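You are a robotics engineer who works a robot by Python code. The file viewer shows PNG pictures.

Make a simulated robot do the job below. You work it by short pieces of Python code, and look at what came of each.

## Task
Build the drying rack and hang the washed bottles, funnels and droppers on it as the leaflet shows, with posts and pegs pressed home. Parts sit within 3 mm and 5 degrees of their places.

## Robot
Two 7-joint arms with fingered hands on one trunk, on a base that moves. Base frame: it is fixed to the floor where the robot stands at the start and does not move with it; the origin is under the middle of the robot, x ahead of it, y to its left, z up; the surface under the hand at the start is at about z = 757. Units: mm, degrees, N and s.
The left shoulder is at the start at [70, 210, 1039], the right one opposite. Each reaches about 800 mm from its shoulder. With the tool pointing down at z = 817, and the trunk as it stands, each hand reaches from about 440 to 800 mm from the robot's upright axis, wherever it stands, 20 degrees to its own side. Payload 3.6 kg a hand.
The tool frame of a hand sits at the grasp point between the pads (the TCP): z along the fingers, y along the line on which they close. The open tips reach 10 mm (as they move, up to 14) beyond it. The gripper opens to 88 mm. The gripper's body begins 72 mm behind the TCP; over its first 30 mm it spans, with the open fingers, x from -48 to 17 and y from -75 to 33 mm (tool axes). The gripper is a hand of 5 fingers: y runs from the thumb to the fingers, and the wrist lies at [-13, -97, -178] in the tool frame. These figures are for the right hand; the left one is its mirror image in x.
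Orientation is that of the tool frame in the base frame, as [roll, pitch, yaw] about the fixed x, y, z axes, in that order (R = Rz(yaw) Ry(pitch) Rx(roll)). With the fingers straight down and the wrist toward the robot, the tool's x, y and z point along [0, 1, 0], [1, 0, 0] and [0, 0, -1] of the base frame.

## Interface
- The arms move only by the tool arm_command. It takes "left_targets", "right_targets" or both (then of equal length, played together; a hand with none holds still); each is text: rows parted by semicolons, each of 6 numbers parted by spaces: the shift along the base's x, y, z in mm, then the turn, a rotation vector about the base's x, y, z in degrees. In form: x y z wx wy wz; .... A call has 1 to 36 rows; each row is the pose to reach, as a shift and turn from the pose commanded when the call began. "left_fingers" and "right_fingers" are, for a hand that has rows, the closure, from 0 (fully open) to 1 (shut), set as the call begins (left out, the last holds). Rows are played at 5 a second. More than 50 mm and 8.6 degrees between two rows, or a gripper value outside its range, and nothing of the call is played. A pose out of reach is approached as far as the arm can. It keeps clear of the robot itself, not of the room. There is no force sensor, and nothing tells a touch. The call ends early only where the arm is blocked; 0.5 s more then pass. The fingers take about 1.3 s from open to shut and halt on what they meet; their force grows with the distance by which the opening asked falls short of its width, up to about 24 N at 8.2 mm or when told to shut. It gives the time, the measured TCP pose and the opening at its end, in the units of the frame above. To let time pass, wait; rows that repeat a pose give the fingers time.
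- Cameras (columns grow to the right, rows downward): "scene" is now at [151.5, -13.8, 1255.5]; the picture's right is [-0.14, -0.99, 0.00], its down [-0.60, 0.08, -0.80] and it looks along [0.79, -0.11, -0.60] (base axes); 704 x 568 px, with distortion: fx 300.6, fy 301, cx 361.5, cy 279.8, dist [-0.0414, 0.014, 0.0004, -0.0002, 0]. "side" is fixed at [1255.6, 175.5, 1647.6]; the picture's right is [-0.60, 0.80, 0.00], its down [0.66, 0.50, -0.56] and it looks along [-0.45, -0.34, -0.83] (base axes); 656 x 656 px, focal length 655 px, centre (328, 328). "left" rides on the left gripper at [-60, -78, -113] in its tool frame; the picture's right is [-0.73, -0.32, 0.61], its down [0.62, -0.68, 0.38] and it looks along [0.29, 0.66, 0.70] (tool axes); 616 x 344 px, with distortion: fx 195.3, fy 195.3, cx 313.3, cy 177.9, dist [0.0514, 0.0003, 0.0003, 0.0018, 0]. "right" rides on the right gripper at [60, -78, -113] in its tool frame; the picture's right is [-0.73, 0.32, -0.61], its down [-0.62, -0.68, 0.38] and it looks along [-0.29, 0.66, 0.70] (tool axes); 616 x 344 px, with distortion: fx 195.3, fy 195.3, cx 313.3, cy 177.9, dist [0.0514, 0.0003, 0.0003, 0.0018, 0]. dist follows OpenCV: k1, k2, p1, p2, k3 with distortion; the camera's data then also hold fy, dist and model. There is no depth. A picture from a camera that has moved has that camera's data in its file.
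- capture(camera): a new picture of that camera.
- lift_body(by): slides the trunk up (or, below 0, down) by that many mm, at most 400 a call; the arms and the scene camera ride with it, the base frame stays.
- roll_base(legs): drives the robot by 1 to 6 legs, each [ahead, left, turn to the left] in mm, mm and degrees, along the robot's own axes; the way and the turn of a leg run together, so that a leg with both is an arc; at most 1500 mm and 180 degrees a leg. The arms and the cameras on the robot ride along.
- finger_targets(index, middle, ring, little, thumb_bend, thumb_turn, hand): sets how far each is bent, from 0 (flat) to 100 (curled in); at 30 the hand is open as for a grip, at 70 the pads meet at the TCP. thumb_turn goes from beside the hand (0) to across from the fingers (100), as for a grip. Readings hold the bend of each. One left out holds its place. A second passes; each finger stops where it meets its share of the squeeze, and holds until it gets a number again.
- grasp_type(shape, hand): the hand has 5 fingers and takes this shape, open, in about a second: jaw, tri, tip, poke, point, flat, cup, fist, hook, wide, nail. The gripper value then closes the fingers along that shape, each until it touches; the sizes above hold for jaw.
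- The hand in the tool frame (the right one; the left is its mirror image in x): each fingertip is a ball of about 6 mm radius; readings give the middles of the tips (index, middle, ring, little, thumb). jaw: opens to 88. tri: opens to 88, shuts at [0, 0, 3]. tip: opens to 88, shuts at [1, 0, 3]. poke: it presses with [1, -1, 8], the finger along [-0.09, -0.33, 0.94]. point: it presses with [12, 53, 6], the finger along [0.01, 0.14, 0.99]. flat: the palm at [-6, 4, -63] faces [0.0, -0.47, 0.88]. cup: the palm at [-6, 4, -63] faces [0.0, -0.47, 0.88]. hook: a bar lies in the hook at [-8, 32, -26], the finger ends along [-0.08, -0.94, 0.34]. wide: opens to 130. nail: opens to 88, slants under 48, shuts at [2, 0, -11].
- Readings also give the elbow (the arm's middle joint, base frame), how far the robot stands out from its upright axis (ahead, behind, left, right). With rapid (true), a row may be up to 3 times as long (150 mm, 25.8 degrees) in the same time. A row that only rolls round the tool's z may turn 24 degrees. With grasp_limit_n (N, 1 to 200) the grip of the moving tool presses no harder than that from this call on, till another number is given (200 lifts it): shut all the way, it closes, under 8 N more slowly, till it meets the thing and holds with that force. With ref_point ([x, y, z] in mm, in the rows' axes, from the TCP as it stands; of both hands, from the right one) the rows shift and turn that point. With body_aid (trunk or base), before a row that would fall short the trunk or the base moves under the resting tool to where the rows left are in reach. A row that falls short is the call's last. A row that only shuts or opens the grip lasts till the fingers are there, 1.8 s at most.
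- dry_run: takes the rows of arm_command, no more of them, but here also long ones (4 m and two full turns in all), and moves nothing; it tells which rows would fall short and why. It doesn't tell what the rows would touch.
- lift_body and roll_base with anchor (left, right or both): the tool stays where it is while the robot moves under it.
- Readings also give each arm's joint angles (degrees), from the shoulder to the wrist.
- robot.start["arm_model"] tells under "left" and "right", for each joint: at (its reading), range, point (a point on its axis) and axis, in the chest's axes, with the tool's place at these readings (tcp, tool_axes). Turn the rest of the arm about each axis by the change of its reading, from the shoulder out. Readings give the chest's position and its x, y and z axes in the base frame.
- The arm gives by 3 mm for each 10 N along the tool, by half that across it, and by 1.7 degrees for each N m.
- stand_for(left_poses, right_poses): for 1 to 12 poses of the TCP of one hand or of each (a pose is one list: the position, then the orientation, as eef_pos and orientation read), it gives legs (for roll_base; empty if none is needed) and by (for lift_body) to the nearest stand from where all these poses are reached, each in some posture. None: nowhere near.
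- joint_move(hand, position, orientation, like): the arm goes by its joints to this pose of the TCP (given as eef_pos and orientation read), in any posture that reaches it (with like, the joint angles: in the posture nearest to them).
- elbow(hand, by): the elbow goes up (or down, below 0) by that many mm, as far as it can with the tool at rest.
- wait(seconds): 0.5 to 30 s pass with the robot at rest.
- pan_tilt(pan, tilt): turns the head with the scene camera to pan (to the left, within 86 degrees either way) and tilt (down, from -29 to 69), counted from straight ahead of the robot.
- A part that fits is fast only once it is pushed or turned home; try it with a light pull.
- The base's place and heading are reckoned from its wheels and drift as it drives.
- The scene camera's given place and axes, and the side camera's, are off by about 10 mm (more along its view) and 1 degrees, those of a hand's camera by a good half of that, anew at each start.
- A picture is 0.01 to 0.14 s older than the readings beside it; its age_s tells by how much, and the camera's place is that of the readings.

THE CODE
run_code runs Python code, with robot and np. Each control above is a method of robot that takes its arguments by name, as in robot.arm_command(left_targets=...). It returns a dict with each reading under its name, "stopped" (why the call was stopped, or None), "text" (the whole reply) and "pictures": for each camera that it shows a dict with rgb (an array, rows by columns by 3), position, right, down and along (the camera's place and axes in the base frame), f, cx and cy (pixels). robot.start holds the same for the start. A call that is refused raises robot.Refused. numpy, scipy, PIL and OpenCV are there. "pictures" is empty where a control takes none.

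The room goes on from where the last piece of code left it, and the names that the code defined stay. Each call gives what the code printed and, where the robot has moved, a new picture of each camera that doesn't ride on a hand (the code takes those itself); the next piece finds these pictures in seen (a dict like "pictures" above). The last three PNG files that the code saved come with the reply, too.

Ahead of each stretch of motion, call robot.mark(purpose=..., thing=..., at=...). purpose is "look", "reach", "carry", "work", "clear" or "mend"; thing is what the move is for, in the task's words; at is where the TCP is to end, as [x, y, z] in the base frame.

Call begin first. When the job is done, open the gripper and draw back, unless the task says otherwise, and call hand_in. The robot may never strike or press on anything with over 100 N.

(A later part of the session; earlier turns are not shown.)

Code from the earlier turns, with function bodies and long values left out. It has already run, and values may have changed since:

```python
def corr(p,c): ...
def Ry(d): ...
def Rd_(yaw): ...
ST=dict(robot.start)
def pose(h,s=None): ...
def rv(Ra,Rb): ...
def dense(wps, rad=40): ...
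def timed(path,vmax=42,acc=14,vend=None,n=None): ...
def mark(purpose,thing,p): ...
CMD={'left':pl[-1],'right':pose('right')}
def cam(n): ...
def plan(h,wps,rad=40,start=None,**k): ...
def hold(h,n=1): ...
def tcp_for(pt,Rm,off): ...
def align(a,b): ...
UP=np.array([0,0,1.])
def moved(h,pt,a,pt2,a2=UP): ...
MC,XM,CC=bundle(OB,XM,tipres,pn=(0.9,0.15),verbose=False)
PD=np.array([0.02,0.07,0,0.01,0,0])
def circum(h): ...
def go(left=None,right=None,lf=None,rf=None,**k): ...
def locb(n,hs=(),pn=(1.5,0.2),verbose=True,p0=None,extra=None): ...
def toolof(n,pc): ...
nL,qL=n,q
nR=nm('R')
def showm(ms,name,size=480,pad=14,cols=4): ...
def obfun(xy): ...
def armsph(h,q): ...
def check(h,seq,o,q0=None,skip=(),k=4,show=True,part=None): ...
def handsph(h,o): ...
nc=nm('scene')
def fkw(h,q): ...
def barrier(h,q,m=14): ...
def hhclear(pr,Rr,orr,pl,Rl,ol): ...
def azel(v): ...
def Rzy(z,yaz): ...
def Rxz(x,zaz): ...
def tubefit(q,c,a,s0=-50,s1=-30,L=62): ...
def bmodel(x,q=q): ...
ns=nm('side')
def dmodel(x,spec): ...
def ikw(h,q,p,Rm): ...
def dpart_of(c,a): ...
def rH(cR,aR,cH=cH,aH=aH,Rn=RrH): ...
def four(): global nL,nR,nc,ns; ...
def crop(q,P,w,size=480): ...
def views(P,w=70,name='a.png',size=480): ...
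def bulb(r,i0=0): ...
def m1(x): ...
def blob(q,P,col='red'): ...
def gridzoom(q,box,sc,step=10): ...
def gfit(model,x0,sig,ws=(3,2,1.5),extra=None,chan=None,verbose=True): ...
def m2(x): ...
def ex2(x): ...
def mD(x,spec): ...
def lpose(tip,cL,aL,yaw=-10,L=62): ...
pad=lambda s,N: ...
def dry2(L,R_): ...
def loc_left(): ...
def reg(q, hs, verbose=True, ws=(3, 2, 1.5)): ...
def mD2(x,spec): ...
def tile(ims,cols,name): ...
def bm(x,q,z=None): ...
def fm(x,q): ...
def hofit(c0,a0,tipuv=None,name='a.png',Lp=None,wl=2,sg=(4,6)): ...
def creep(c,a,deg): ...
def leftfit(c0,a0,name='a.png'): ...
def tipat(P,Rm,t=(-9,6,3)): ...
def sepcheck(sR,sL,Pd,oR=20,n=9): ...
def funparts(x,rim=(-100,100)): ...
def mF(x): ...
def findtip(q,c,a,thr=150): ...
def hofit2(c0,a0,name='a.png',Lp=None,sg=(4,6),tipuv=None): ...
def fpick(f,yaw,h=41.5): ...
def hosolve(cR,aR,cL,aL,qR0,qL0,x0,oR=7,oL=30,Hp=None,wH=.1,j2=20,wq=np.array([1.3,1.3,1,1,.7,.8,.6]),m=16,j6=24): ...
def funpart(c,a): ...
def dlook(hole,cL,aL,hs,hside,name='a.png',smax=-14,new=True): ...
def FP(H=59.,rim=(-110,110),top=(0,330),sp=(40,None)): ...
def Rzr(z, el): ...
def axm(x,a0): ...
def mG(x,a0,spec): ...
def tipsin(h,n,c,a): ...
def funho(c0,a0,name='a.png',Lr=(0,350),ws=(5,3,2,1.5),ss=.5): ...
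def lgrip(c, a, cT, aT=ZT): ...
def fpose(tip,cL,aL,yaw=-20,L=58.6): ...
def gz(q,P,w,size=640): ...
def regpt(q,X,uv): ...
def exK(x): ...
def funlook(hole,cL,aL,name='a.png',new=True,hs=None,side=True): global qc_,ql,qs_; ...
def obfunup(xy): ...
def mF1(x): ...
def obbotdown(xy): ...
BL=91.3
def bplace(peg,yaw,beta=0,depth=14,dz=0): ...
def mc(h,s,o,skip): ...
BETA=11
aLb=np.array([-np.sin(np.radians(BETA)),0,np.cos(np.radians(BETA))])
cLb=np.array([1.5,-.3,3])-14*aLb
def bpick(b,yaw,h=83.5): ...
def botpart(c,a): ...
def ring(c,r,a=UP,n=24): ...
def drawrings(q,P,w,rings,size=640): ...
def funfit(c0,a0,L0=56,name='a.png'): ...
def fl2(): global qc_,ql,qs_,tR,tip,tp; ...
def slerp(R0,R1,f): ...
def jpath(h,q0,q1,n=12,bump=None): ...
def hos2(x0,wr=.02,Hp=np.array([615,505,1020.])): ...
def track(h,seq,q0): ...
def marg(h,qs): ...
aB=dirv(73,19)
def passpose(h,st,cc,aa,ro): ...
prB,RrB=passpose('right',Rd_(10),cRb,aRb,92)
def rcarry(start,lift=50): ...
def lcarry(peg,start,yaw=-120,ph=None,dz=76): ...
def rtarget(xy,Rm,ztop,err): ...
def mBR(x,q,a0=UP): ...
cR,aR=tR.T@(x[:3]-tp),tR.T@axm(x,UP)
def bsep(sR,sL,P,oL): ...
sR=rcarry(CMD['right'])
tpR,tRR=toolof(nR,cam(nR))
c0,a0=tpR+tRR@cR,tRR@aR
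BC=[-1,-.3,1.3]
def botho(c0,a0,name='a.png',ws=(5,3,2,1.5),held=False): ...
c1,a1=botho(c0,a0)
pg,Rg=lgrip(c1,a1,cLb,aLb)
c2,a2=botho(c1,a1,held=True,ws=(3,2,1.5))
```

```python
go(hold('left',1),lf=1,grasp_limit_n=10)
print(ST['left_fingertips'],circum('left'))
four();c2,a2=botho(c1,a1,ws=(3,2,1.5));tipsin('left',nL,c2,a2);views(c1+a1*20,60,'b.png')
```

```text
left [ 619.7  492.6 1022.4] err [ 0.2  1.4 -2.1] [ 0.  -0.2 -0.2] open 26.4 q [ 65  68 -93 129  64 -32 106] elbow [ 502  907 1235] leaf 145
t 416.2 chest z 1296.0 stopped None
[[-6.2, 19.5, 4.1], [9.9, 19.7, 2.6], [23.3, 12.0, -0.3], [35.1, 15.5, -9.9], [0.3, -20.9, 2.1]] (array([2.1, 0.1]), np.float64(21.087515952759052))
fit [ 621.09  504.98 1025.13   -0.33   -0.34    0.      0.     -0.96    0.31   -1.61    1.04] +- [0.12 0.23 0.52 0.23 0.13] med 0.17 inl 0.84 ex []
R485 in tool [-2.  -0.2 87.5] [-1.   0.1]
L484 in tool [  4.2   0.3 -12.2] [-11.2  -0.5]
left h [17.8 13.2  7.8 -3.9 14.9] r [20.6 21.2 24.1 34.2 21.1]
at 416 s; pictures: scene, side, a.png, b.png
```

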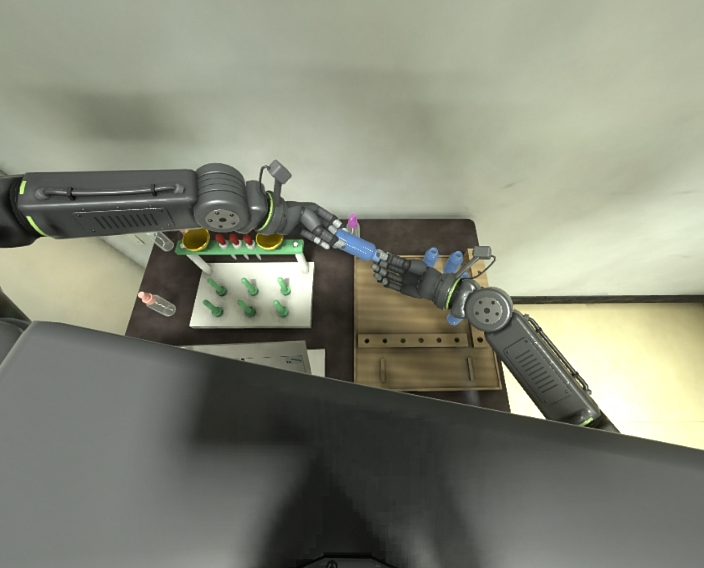

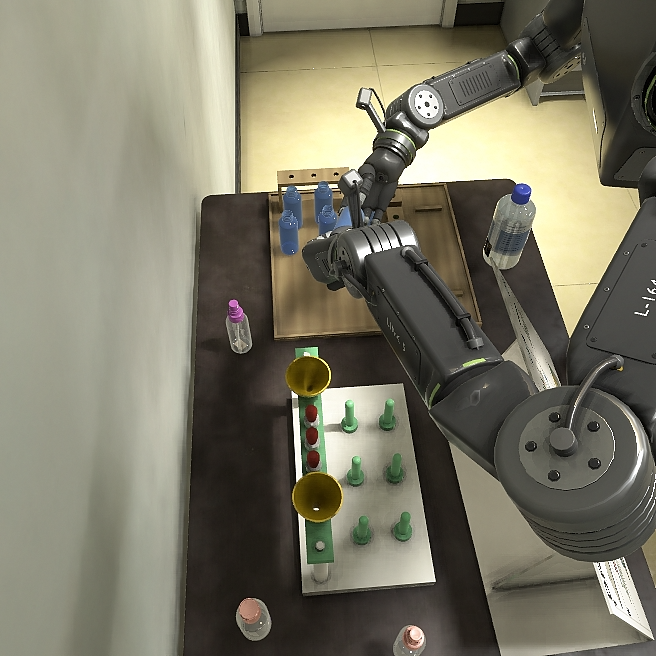

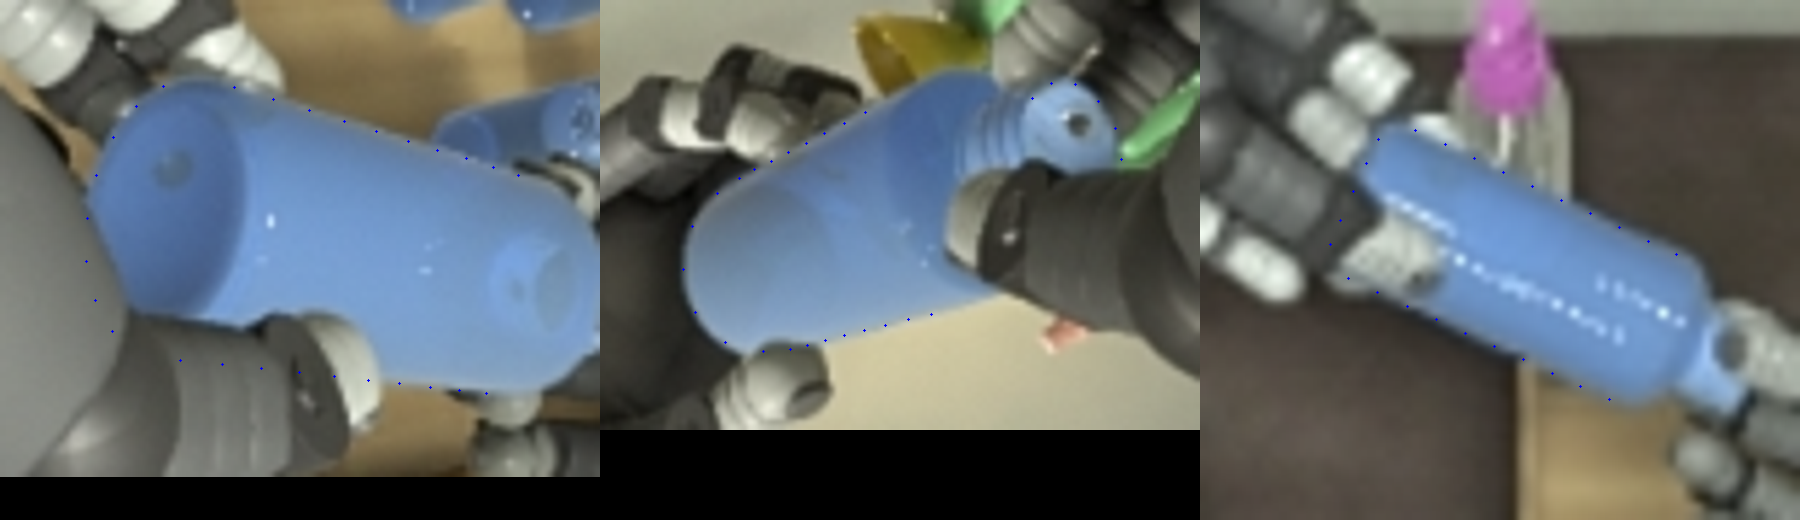

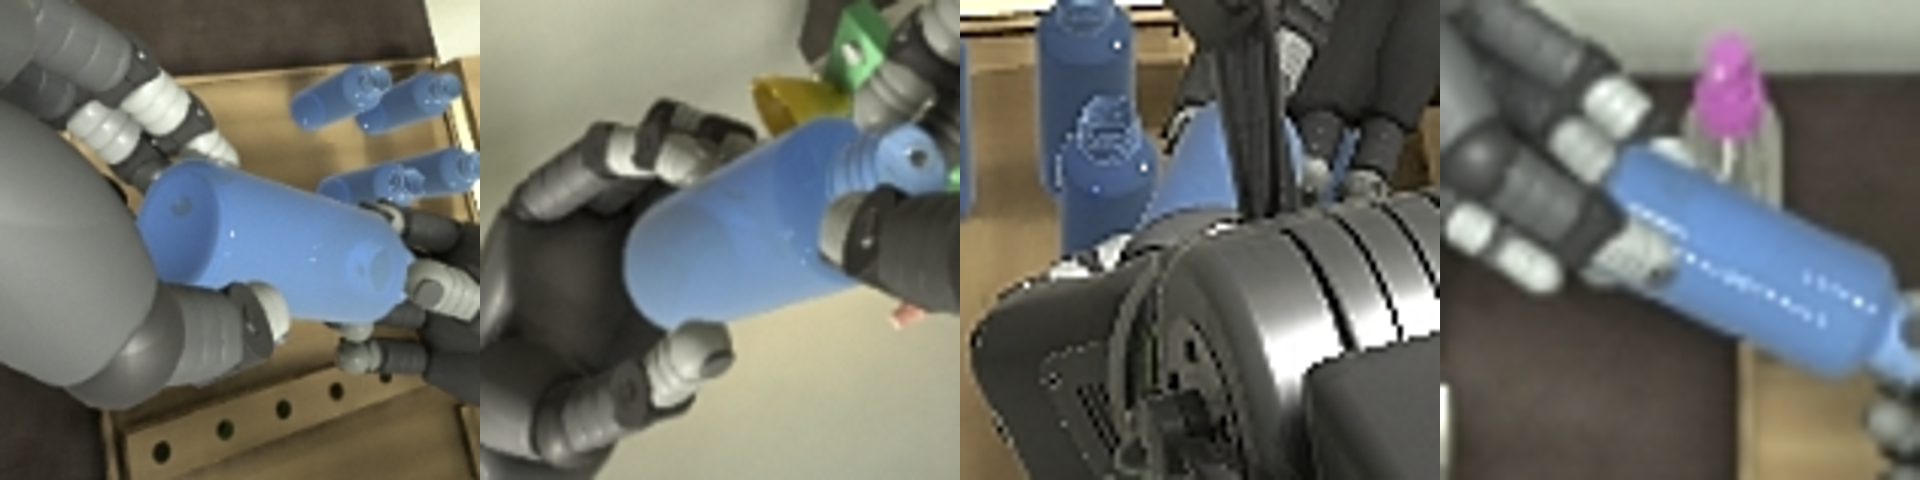

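```python
mark('clear','bottle',CMD['right'][0]-aB*25)
go(right=hold('right',1),rf=0.61)
four();c2,a2=botho(c2,a2,ws=(3,2,1.5))
tp,tR=toolof(nL,cam(nL));cL,aL=tR.T@(c2-tp),tR.T@a2
def bhover(peg,cL,aL,zn=868,yaw=-120,er=(.6,1,-2)):
    Rm=Rd_(yaw)@Ry(BETA);Rm=align(Rm@aL,-UP)@Rm;return tcp_for(np.r_[XM[peg][:2],zn],Rm,cL+BL*aL)-er,Rm
def rback(b,yaw,dz=42):
    p0,R0=CMD['right'];pb,Rb=bpick(b,yaw)
    return plan('right',[(p0-R0[:,2]*28,R0),(np.r_[p0[:2]*.4+pb[:2]*.6,975],slerp(R0,Rb,.65)),(pb+[0,0,dz+20],Rb),(pb+[0,0,dz],Rb)],rad=35)
ph=bhover('G1',cL,aL)
sL=hold('left',1)+lcarry('G1',CMD['left'],ph=ph);check('left',sL,28,k=4,part=botpart(cL,aL))
sR=rback('b4',12);check('right',sR,34,k=4)
sepcheck(sR,sL,botpart(cL,aL),34,10);dry2(sL,sR)
```

```text
right [599.6 424.2 998.8] err [0.1 0.2 1. ] [-0.1 -0.1  0.1] open 34.4 q [ -1  31 -37 115  76 -31 101] elbow [ 238  105 1027] leaf 226
t 417.6 chest z 1296.0 stopped None
fit [ 620.41  505.44 1026.02    0.8     0.03   -0.      0.     -1.28    0.64   -1.62    0.8 ] +- [0.12 0.24 0.51 0.23 0.14] med 0.16 inl 0.86 ex []
R489 in tool [-2.5 -1.2 88.1] [-1.3  0.8]
L488 in tool [  4.2  -0.8 -12.6] [-10.5  -0.1]
left n 26 fails [] step 12 part-G1:9 part-H1:42 part-F1:66 part-G2:66 | q [ 59  83 -94 125 105 -44 -89] J6 -47.0 -28.0 elbow [ 436.  948. 1259.]
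right n 22 fails [] step 6 b4:30 b5:42 b3:46 b2:46 | q [ 30  45 -65 117  19 -61  48] J6 -65.0 -31.0 elbow [ 336.   31. 1099.]
7/66 27/94 44/113 54/120 66/127 79/135 93/143 109/152 124/161 140/171 
DRY: every row is in reach
at 418 s; pictures: scene, side, a.png
```

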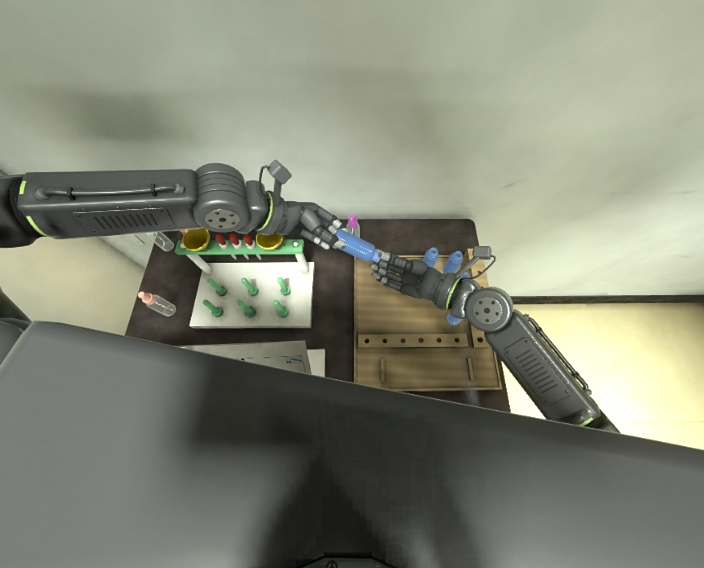

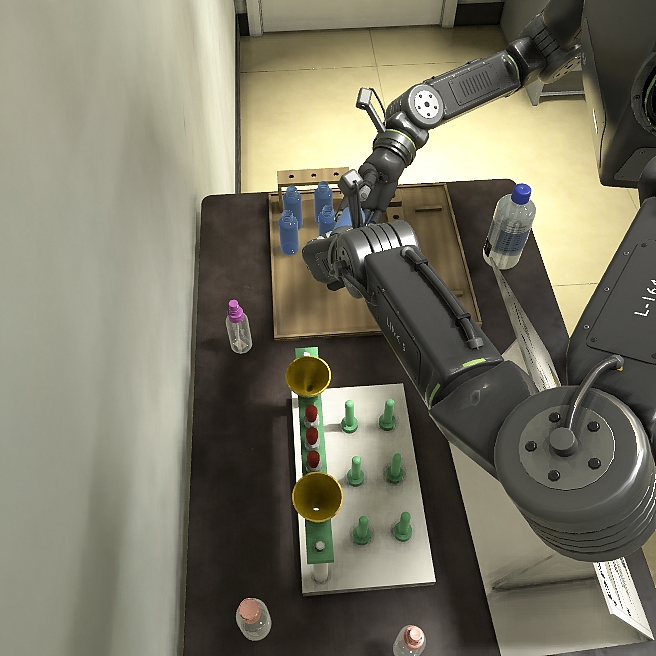

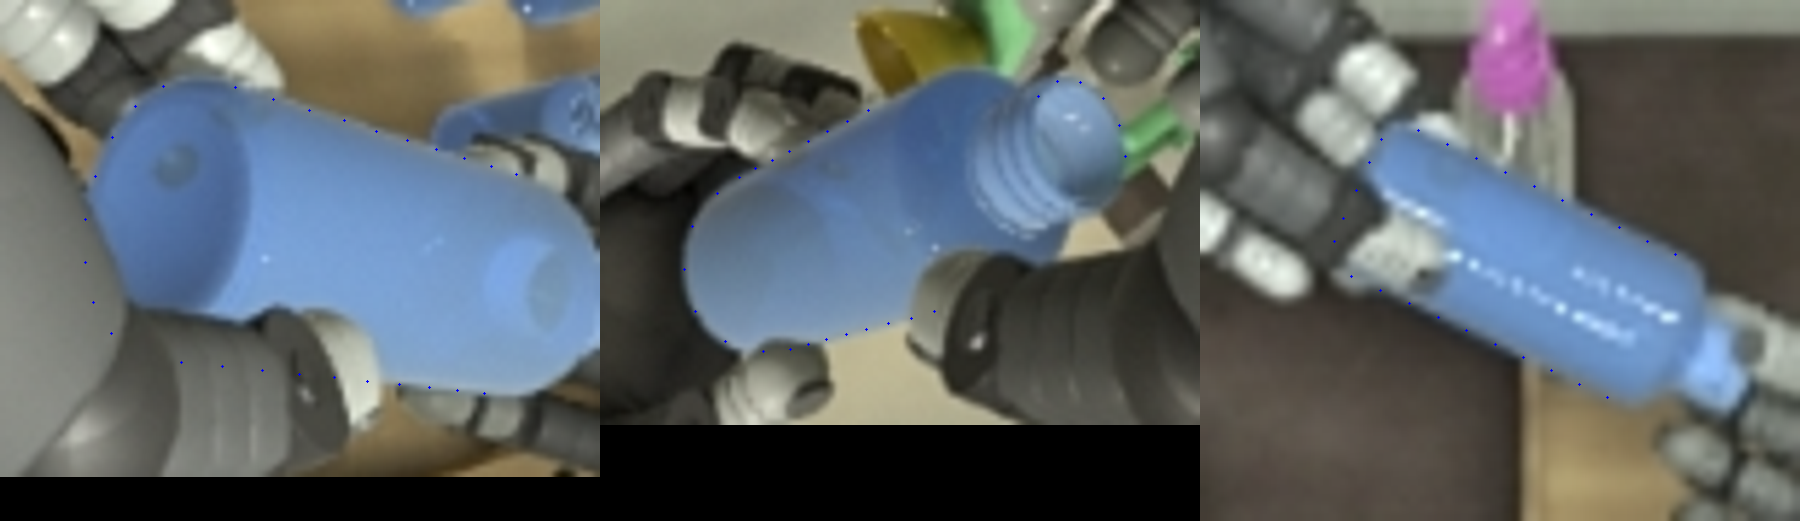

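```python
mark('carry','bottle',ph[0])
go(sL,sR)
four()
ql=locb(nL,[]);qs_=corr(cam(ns),PD);qc_=cam(nc)
tp,tR=toolof(nL,ql);c0,a0=tp+tR@cL,tR@aL;print('neck-peg',c0+BL*a0-XM['G1'],a0*57.3,XM['G1'])
tile([gz(q,c0+70*a0,70,640) for q in (ql,qc_,qs_)],3,'a.png');tile([ql['rgb'],cam(nR)['rgb']],2,'b.png')
```

```text
left [557.5 645.7 946. ] err [-2.5  0.2 -2.1] [-0.3  0.3 -0.2] open 24.8 q [ 58  83 -93 126 106 -44 -90] elbow [ 436  949 1259] leaf 122
right [621.5 281.1 891.9] err [-0.7 -0.5 -0.3] [0.1 0.2 0. ] open 32.7 q [ 30  45 -65 118  19 -62  48] elbow [ 336   33 1101] leaf 242
t 423.3 chest z 1296.0 stopped None
L492 loc [ 0.   -0.15 -0.61  0.   -0.02 -0.05] edges [25  5 13  0] holes [] res 0.05
neck-peg [-2.5 -0.3 86.9] [ -0.4  -0.2 -57.3] [562.6 646.3 780.3]
at 423 s; pictures: scene, side, a.png, b.png
```

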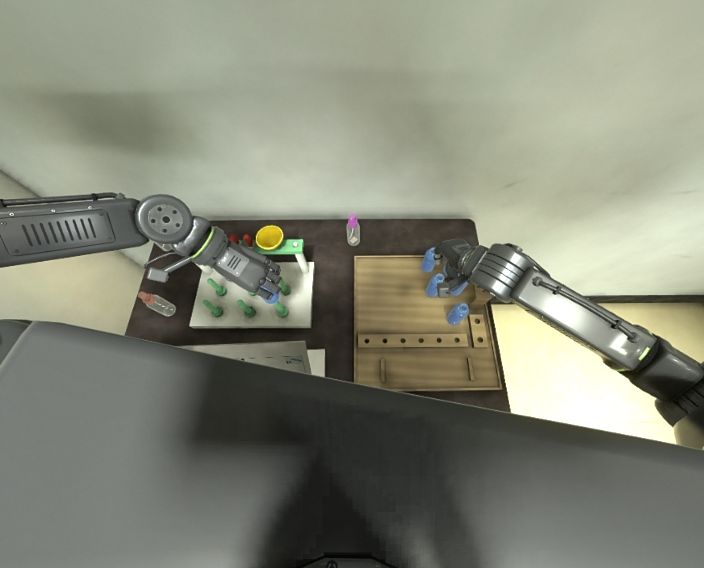

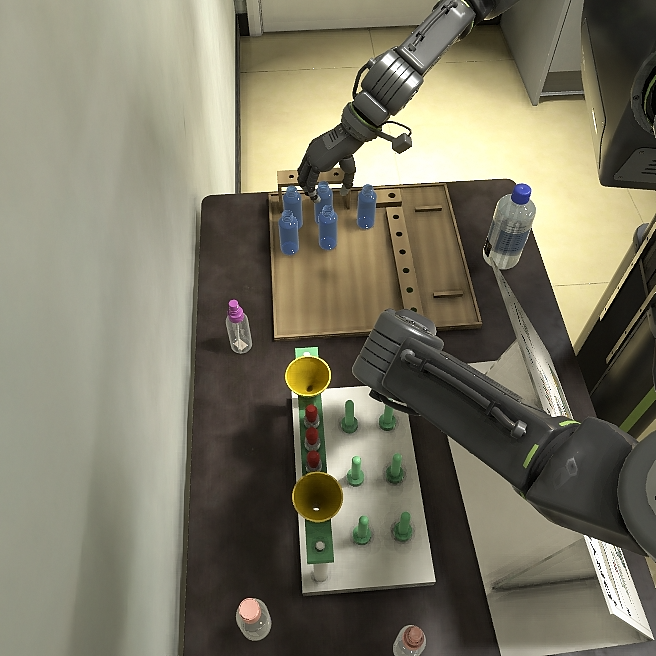

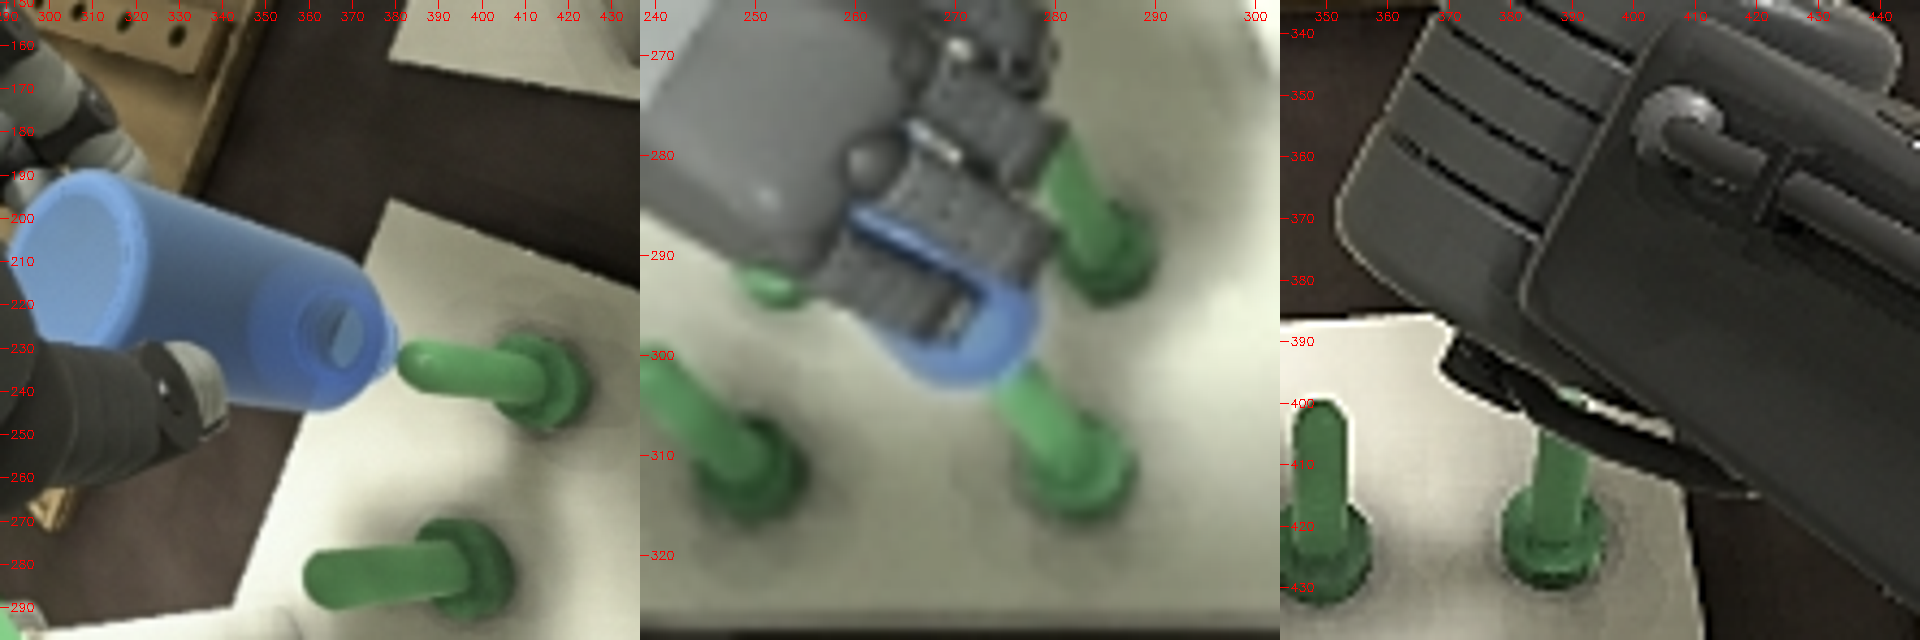

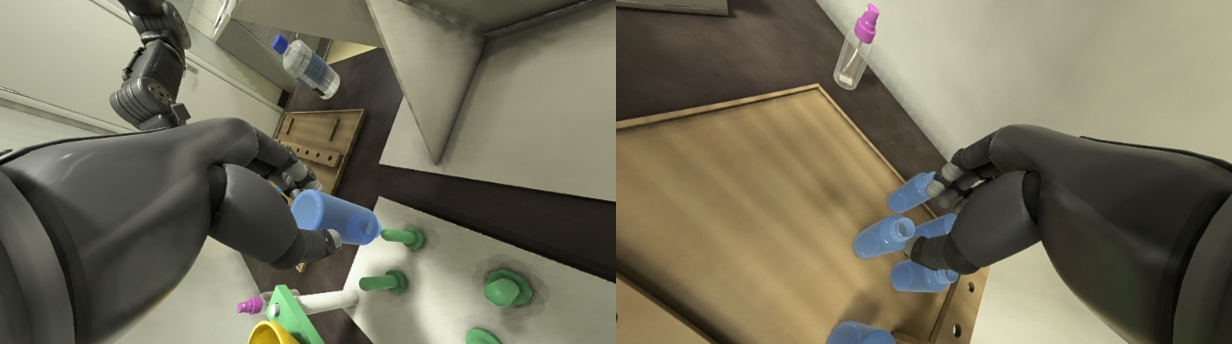

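```python
print(ST['left_fingertips'],circum('left'))
GC=[-.7,1.2,-.5]
def pegfit(peg,qs,name=None):
    b=XM[peg].copy();b[2]=792.3
    def m(x):
        a=axm(x,UP);return [(q,np.r_[x[:2],792.3],a,[('s',12,6,x[2]-8,6,8)]+([('c',-1,11.3,-80,80,8)] if i<2 else [])) for i,q in enumerate(qs)]
    x=gfit(m,np.r_[b[:2],63.7,0,0],[1,1,.01,1.5,1.5],ws=(2.5,1.5,1.5),chan=GC);a=axm(x,UP)
    if name: showm(m(x),name,500)
    top=np.r_[x[:2],792.3]+a*60;print(peg,'base',x[:2],'top',top,'lean',a[:2]*57.3);return top,a
def botlook(c0,a0,qs,name='a.png',ws=(3,2,1.5,1.5),sc=True):
    tp,tR=toolof(nL,qs[0]);cc,_=circum('left');zt=np.mean([ST['left_fingertips'][i][2] for i in(0,1,4)]);Pc=tp+tR@np.r_[cc,zt]
    def m(x):
        a=axm(x,a0);return [(qs[0],x[:3],a,[('c',1.2,15.7,-170,-110,4),('c',1.2,15.7,-60,40,8),('s',8,16.1,66,16.1,10,SD),('s',40,16.1,66,16.1,6,-SD),('c',91,8.4,-35,35,5)])]+([(qs[1],x[:3],a,[('c',70,16.1,-75,75,9)])] if sc else [])
    def ex(x):
        a=axm(x,a0);d=Pc-x[:3];return (d-(d@a)*a)/.5
    x=gfit(m,np.r_[c0,0,0],[2,2,2,3,3],ws=ws,chan=None,extra=ex);a=axm(x,a0)
    if name: showm(m(x),name,640)
    print('in left',tR.T@(x[:3]-tp),np.degrees(np.arcsin(tR.T@a))[:2],'axis',a*57.3);return x[:3],a
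SD=-1
ptop,pa=pegfit('G1',[ql,qc_],'b.png')
c1,a1=botlook(c0,a0,[ql,qc_]);print('neck-top',c1+BL*a1-ptop)
```

```text
[[-4.8, 18.2, 3.0], [8.7, 17.9, 2.4], [23.3, 12.0, -0.3], [35.8, 13.9, -10.4], [0.3, -20.9, 2.1]] (array([ 1.5, -0.9]), np.float64(20.080719605178174))
fit [562.69 647.13  63.7    1.8    0.29] +- [0.2  0.28 0.01 0.34 0.52] med 0.15 inl 0.73 ex []
G1 base [562.7 647.1] top [564.6 647.3 852.3] lean [1.8 0.2]
fit [559.77 648.21 959.39  -2.37  -2.1 ] +- [0.11 0.28 0.26 0.14 0.16] med 0.28 inl 0.95 ex [ 0.8 -2.5  0.1]
in left [  2.7  -1.9 -13.8] [-7.5  0.7] axis [  1.9  -2.4 -57.2]
neck-top [-1.8 -2.9 15.9]
at 423 s; pictures: b.png, a.png
```

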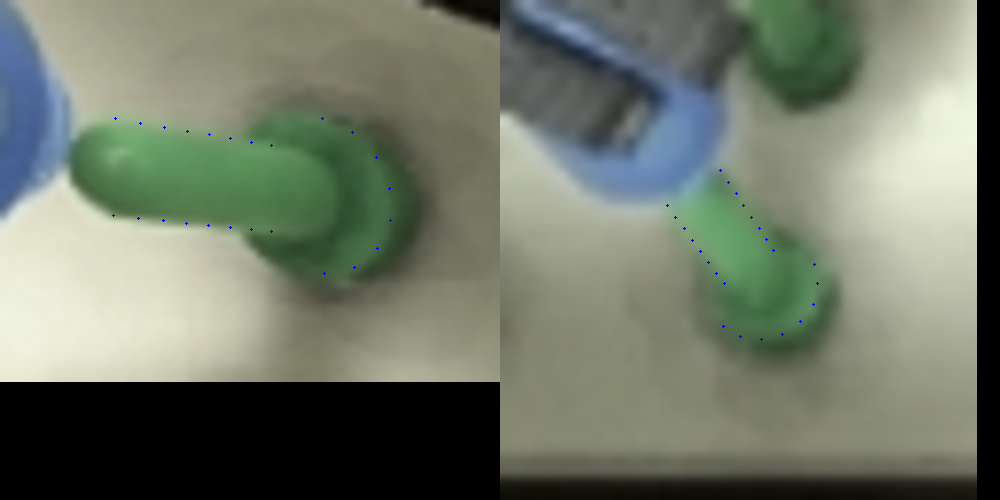

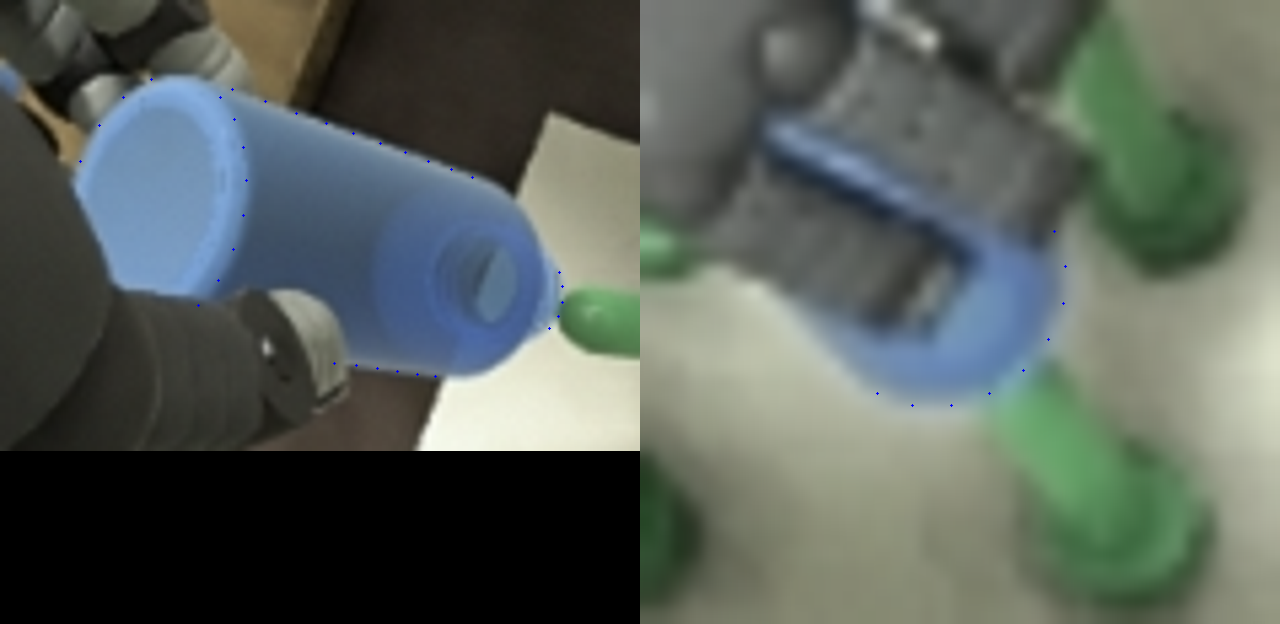

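```python
nk=c1+BL*a1+[0,-.4,0]
p1,R1=moved('left',nk,a1,np.r_[ptop[:2],858.5],-UP);print(p1-CMD['left'][0])
go(timed(dense([CMD['left'],(p1,R1)],10),n=3))
def blook(peg,cL,aL,name='a.png'):
    global ql,qc_,tp,tR
    four();ql=locb(nL,[],verbose=False);qc_=cam(nc);tp,tR=toolof(nL,ql)
    c,a=botlook(tp+tR@cL,tR@aL,[ql,qc_],name=name);print('neck',c+BL*a,'neck-top',c+BL*a-ptop,'camread',tp-pose('left')[0]);return c,a,tR.T@(c-tp),tR.T@a
cL,aL=tR.T@(c1-tp),tR.T@a1
c1,a1,cL,aL=blook('G1',cL,aL)
```

```text
[ 4.4  0.  -9.7]
left [565.3 646.3 936.3] err [ 0.9  0.7 -2.2] [ 0.1  0.3 -0.1] open 24.8 q [ 58  80 -93 123 104 -47 -86] elbow [ 446  942 1254] leaf 128
t 424.3 chest z 1296.0 stopped None
fit [564.8  647.5  949.29  -0.32  -0.39] +- [0.11 0.28 0.28 0.14 0.16] med 0.28 inl 0.93 ex [ 1.5 -2.2  0. ]
in left [  2.9  -1.6 -13.5] [-7.   0.9] axis [  0.6  -0.1 -57.3]
neck [565.8 647.4 858. ] neck-top [1.2 0.  5.7] camread [-2.2  0.6 -0.8]
at 424 s; pictures: scene, side, a.png
```

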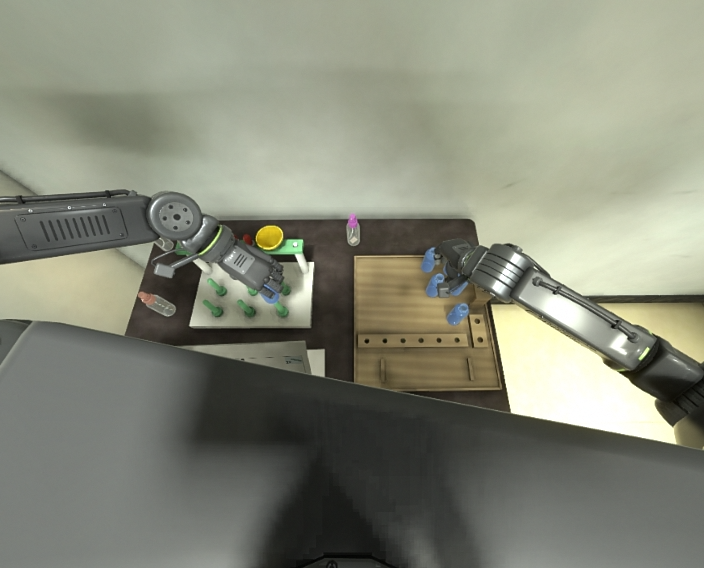

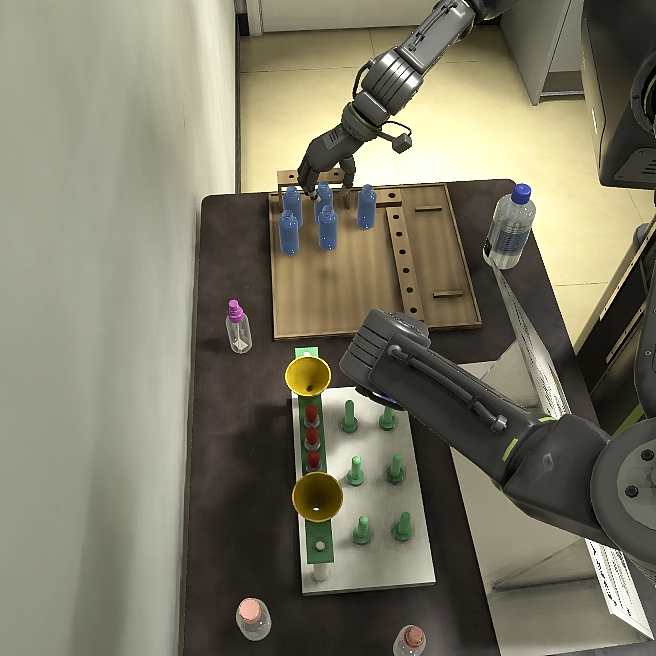

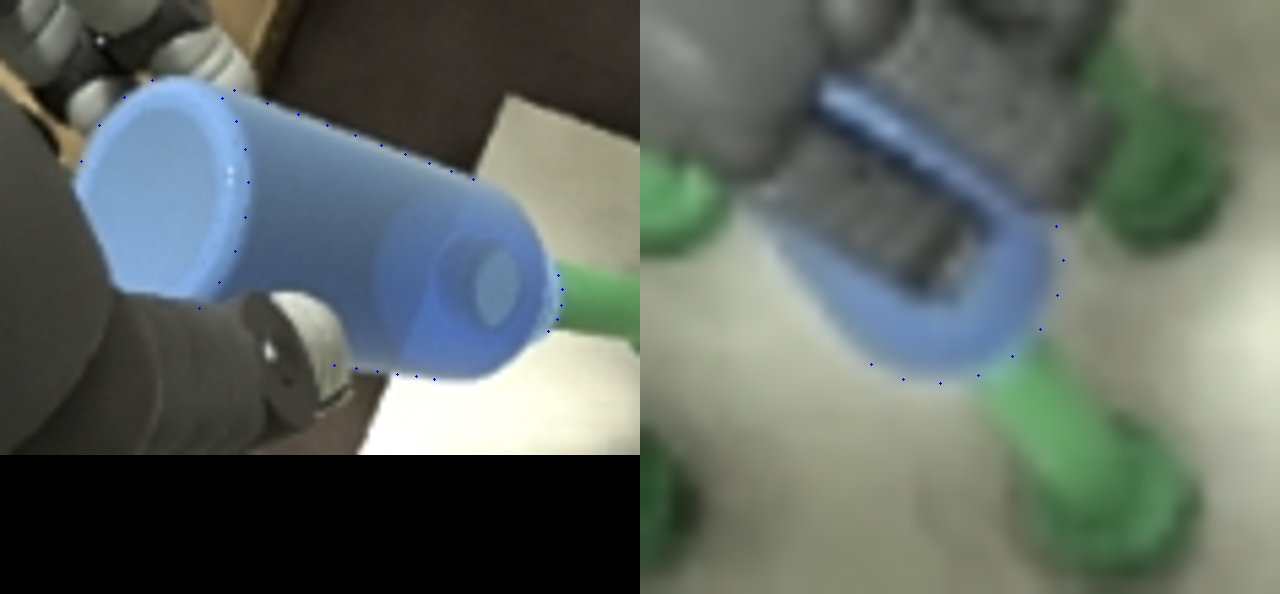

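```python
ptop,pa=pegfit('G1',[ql,qc_]);d=ptop-(c1+BL*a1);print(d)
d[2]=0;d=np.clip(d,-2.5,2.5)
p0_,R0_=CMD['left']
go([(p0_+d+[0,0,-2],R0_),(p0_+d+[0,0,-7],R0_),(p0_+d+[0,0,-14],R0_),(p0_+d+[-.4,0,-22],R0_)])
c1,a1,cL,aL=blook('G1',cL,aL)
```

```text
fit [562.53 647.79  63.7    1.95  -0.75] +- [0.19 0.21 0.01 0.34 0.47] med 0.19 inl 0.77 ex []
G1 base [562.5 647.8] top [564.5 646.9 852.3] lean [ 1.9 -0.9]
[-1.2 -0.4 -5.7]
left [563.3 645.9 913.4] err [ 0.5  0.8 -3.1] [ 0.1  0.3 -0.1] open 24.7 q [ 56  78 -94 121 102 -44 -87] elbow [ 453  938 1242] leaf 116
t 425.5 chest z 1296.0 stopped None
fit [563.29 646.26 927.22  -0.08  -0.02] +- [0.11 0.28 0.28 0.14 0.16] med 0.21 inl 0.93 ex [ 1.5 -2.1  0. ]
in left [  2.9  -1.6 -13.4] [-6.9  0.9] axis [  0.5  -0.1 -57.3]
neck [564.1 646.1 835.9] neck-top [ -0.4  -0.8 -16.3] camread [-1.7 -0.2  0.1]
at 425 s; pictures: scene, side, a.png
```

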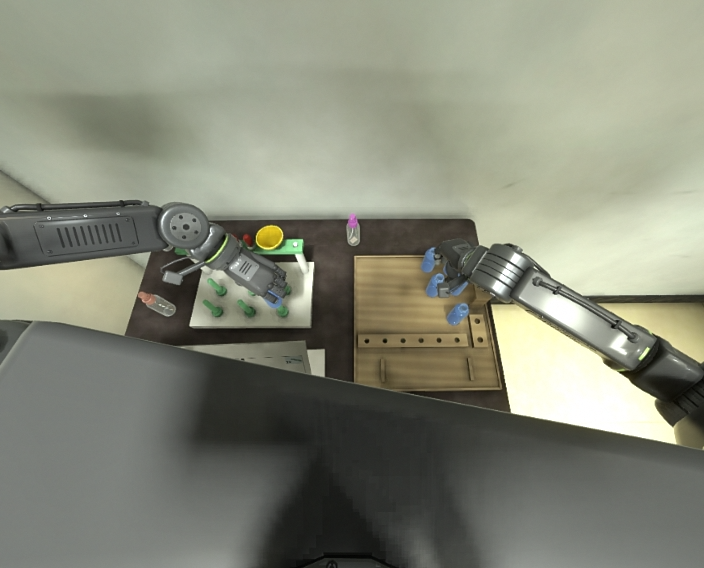

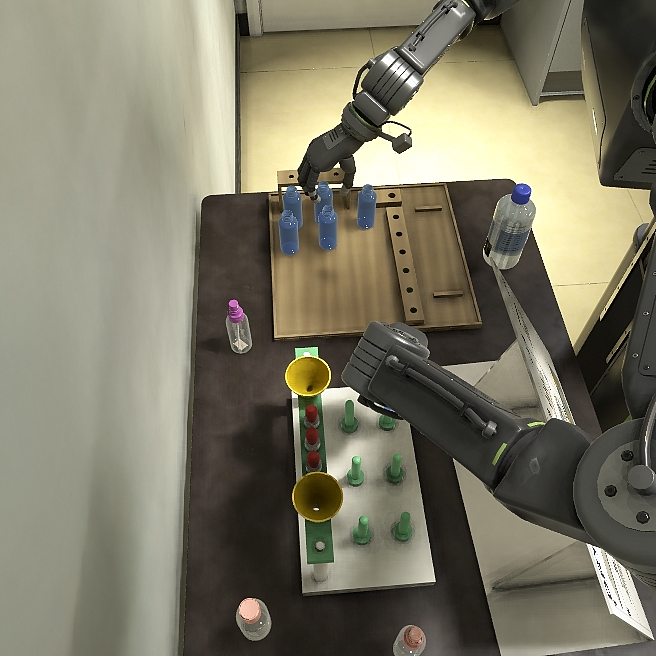

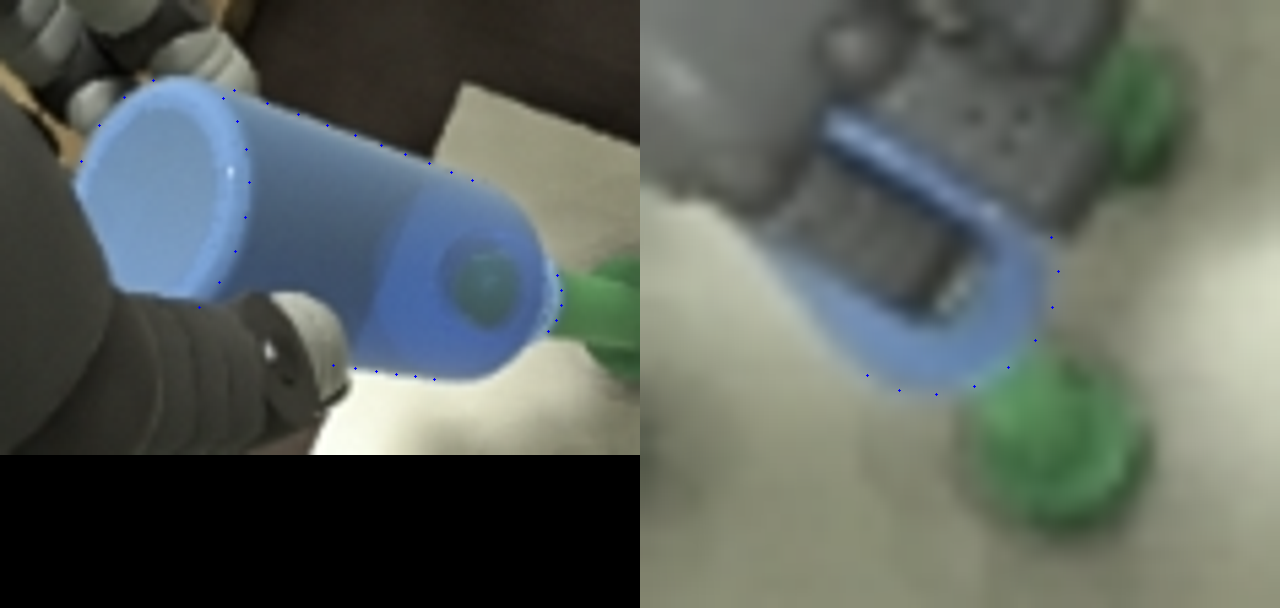

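```python
def rlook(b,name='b.png'):
    qr=cam(nR)
    x=gfit(lambda x:bm(x,qr),np.r_[XM[b][:2],93.5,8.3],[3,3,1,.3],ws=(4,3,2,1.5),chan=BC);showm(bm(x,qr),name,600,pad=30);return x
x4=rlook('b4')
err=pose('right')[0]-CMD['right'][0]
pb,Rb=rtarget(x4[:2],CMD['right'][1],763.7+x4[2]-1,err);print(pb-CMD['right'][0])
```

```text
fit [622.98 279.45  92.05   9.47] +- [0.34 0.18 0.59 0.1 ] med 0.15 inl 0.93 ex []
[  0.9   0.1 -41.6]
at 425 s; pictures: b.png
```

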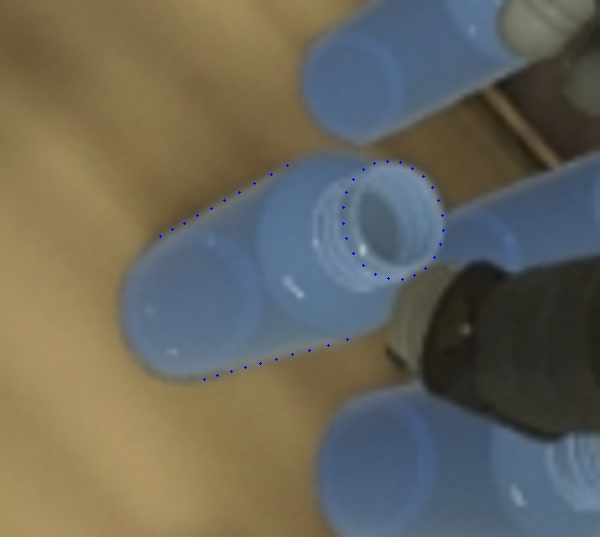

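```python
def rlook(b,name='b.png',x0=None):
    qr=cam(nR)
    x=gfit(lambda x:bm(x,qr),np.r_[XM[b][:2] if x0 is None else x0,93.7,8.25],[3,3,.6,.05],ws=(3,2,1.5,1.5))
    if name: showm(bm(x,qr),name,600,pad=30)
    return x
x4=rlook('b4')
assert np.linalg.norm(x4[:2]-[623,279.5])<2.5
pb,Rb=rtarget(x4[:2]+[-.5,0],CMD['right'][1],856.5,err);print(pb-CMD['right'][0])
p0_,R0_=CMD['left'];pe=p0_+[-1.3,.9,-43]
sL=plan('left',[(pe,R0_)],vend=(6,8),vmax=20);sR=plan('right',[(pb,Rb)],vend=(9,10))
check('left',sL,28,k=3,skip=('G1',));check('right',sR,34,k=3,skip=('b4',))
mark('carry','bottle',pe)
go(sL,sR)
c1,a1,cL,aL=blook('G1',cL,aL)
x4=rlook('b4');tipsin('right',nR,np.r_[x4[:2],763.7],UP)
```

```text
fit [623.42 279.29  93.76   8.27] +- [0.27 0.15 0.44 0.04] med 0.22 inl 0.80 ex []
[  0.8  -0.1 -39.9]
left n 5 fails [] step 2 H1:38 G2:52 F1:53 | q [ 52  74 -96 114 103 -40 -92] J6 -44.0 -40.0 elbow [ 463.  929. 1223.]
right n 4 fails [] step 3 b5:18 b3:20 b2:22 | q [ 27  43 -66 110  15 -56  48] J6 -60.0 -56.0 elbow [ 332.   42. 1086.]
left [560.7 646.1 872. ] err [-0.8  0.1 -1.5] [ 0.   0.2 -0.1] open 24.8 q [ 54  74 -99 115 103 -39 -92] elbow [ 466  929 1227] leaf 97
right [621.8 282.2 853.1] err [-1.2  0.6  0.8] [0.1 0.2 0. ] open 32.7 q [ 27  43 -66 111  15 -56  48] elbow [ 329   40 1086] leaf 240
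t 426.8 chest z 1296.0 stopped None
fit [562.16 648.03 885.69   0.04  -0.48] +- [0.11 0.3  0.3  0.15 0.16] med 0.21 inl 0.86 ex [ 1.4 -2.1  0. ]
in left [  2.9  -1.7 -13.4] [-6.7  1.3] axis [  0.6  -0.7 -57.3]
neck [563.1 646.9 794.4] neck-top [ -1.4  -0.  -57.9] camread [-0.2  1.2 -0. ]
fit [623.79 279.44  94.1    8.26] +- [0.3  0.15 0.36 0.04] med 0.17 inl 0.84 ex []
right h [86.1 85.7 88.8 98.1 85.2] r [23.  23.5 30.1 41.5 25.3]
at 427 s; pictures: scene, side, a.png, b.png
```

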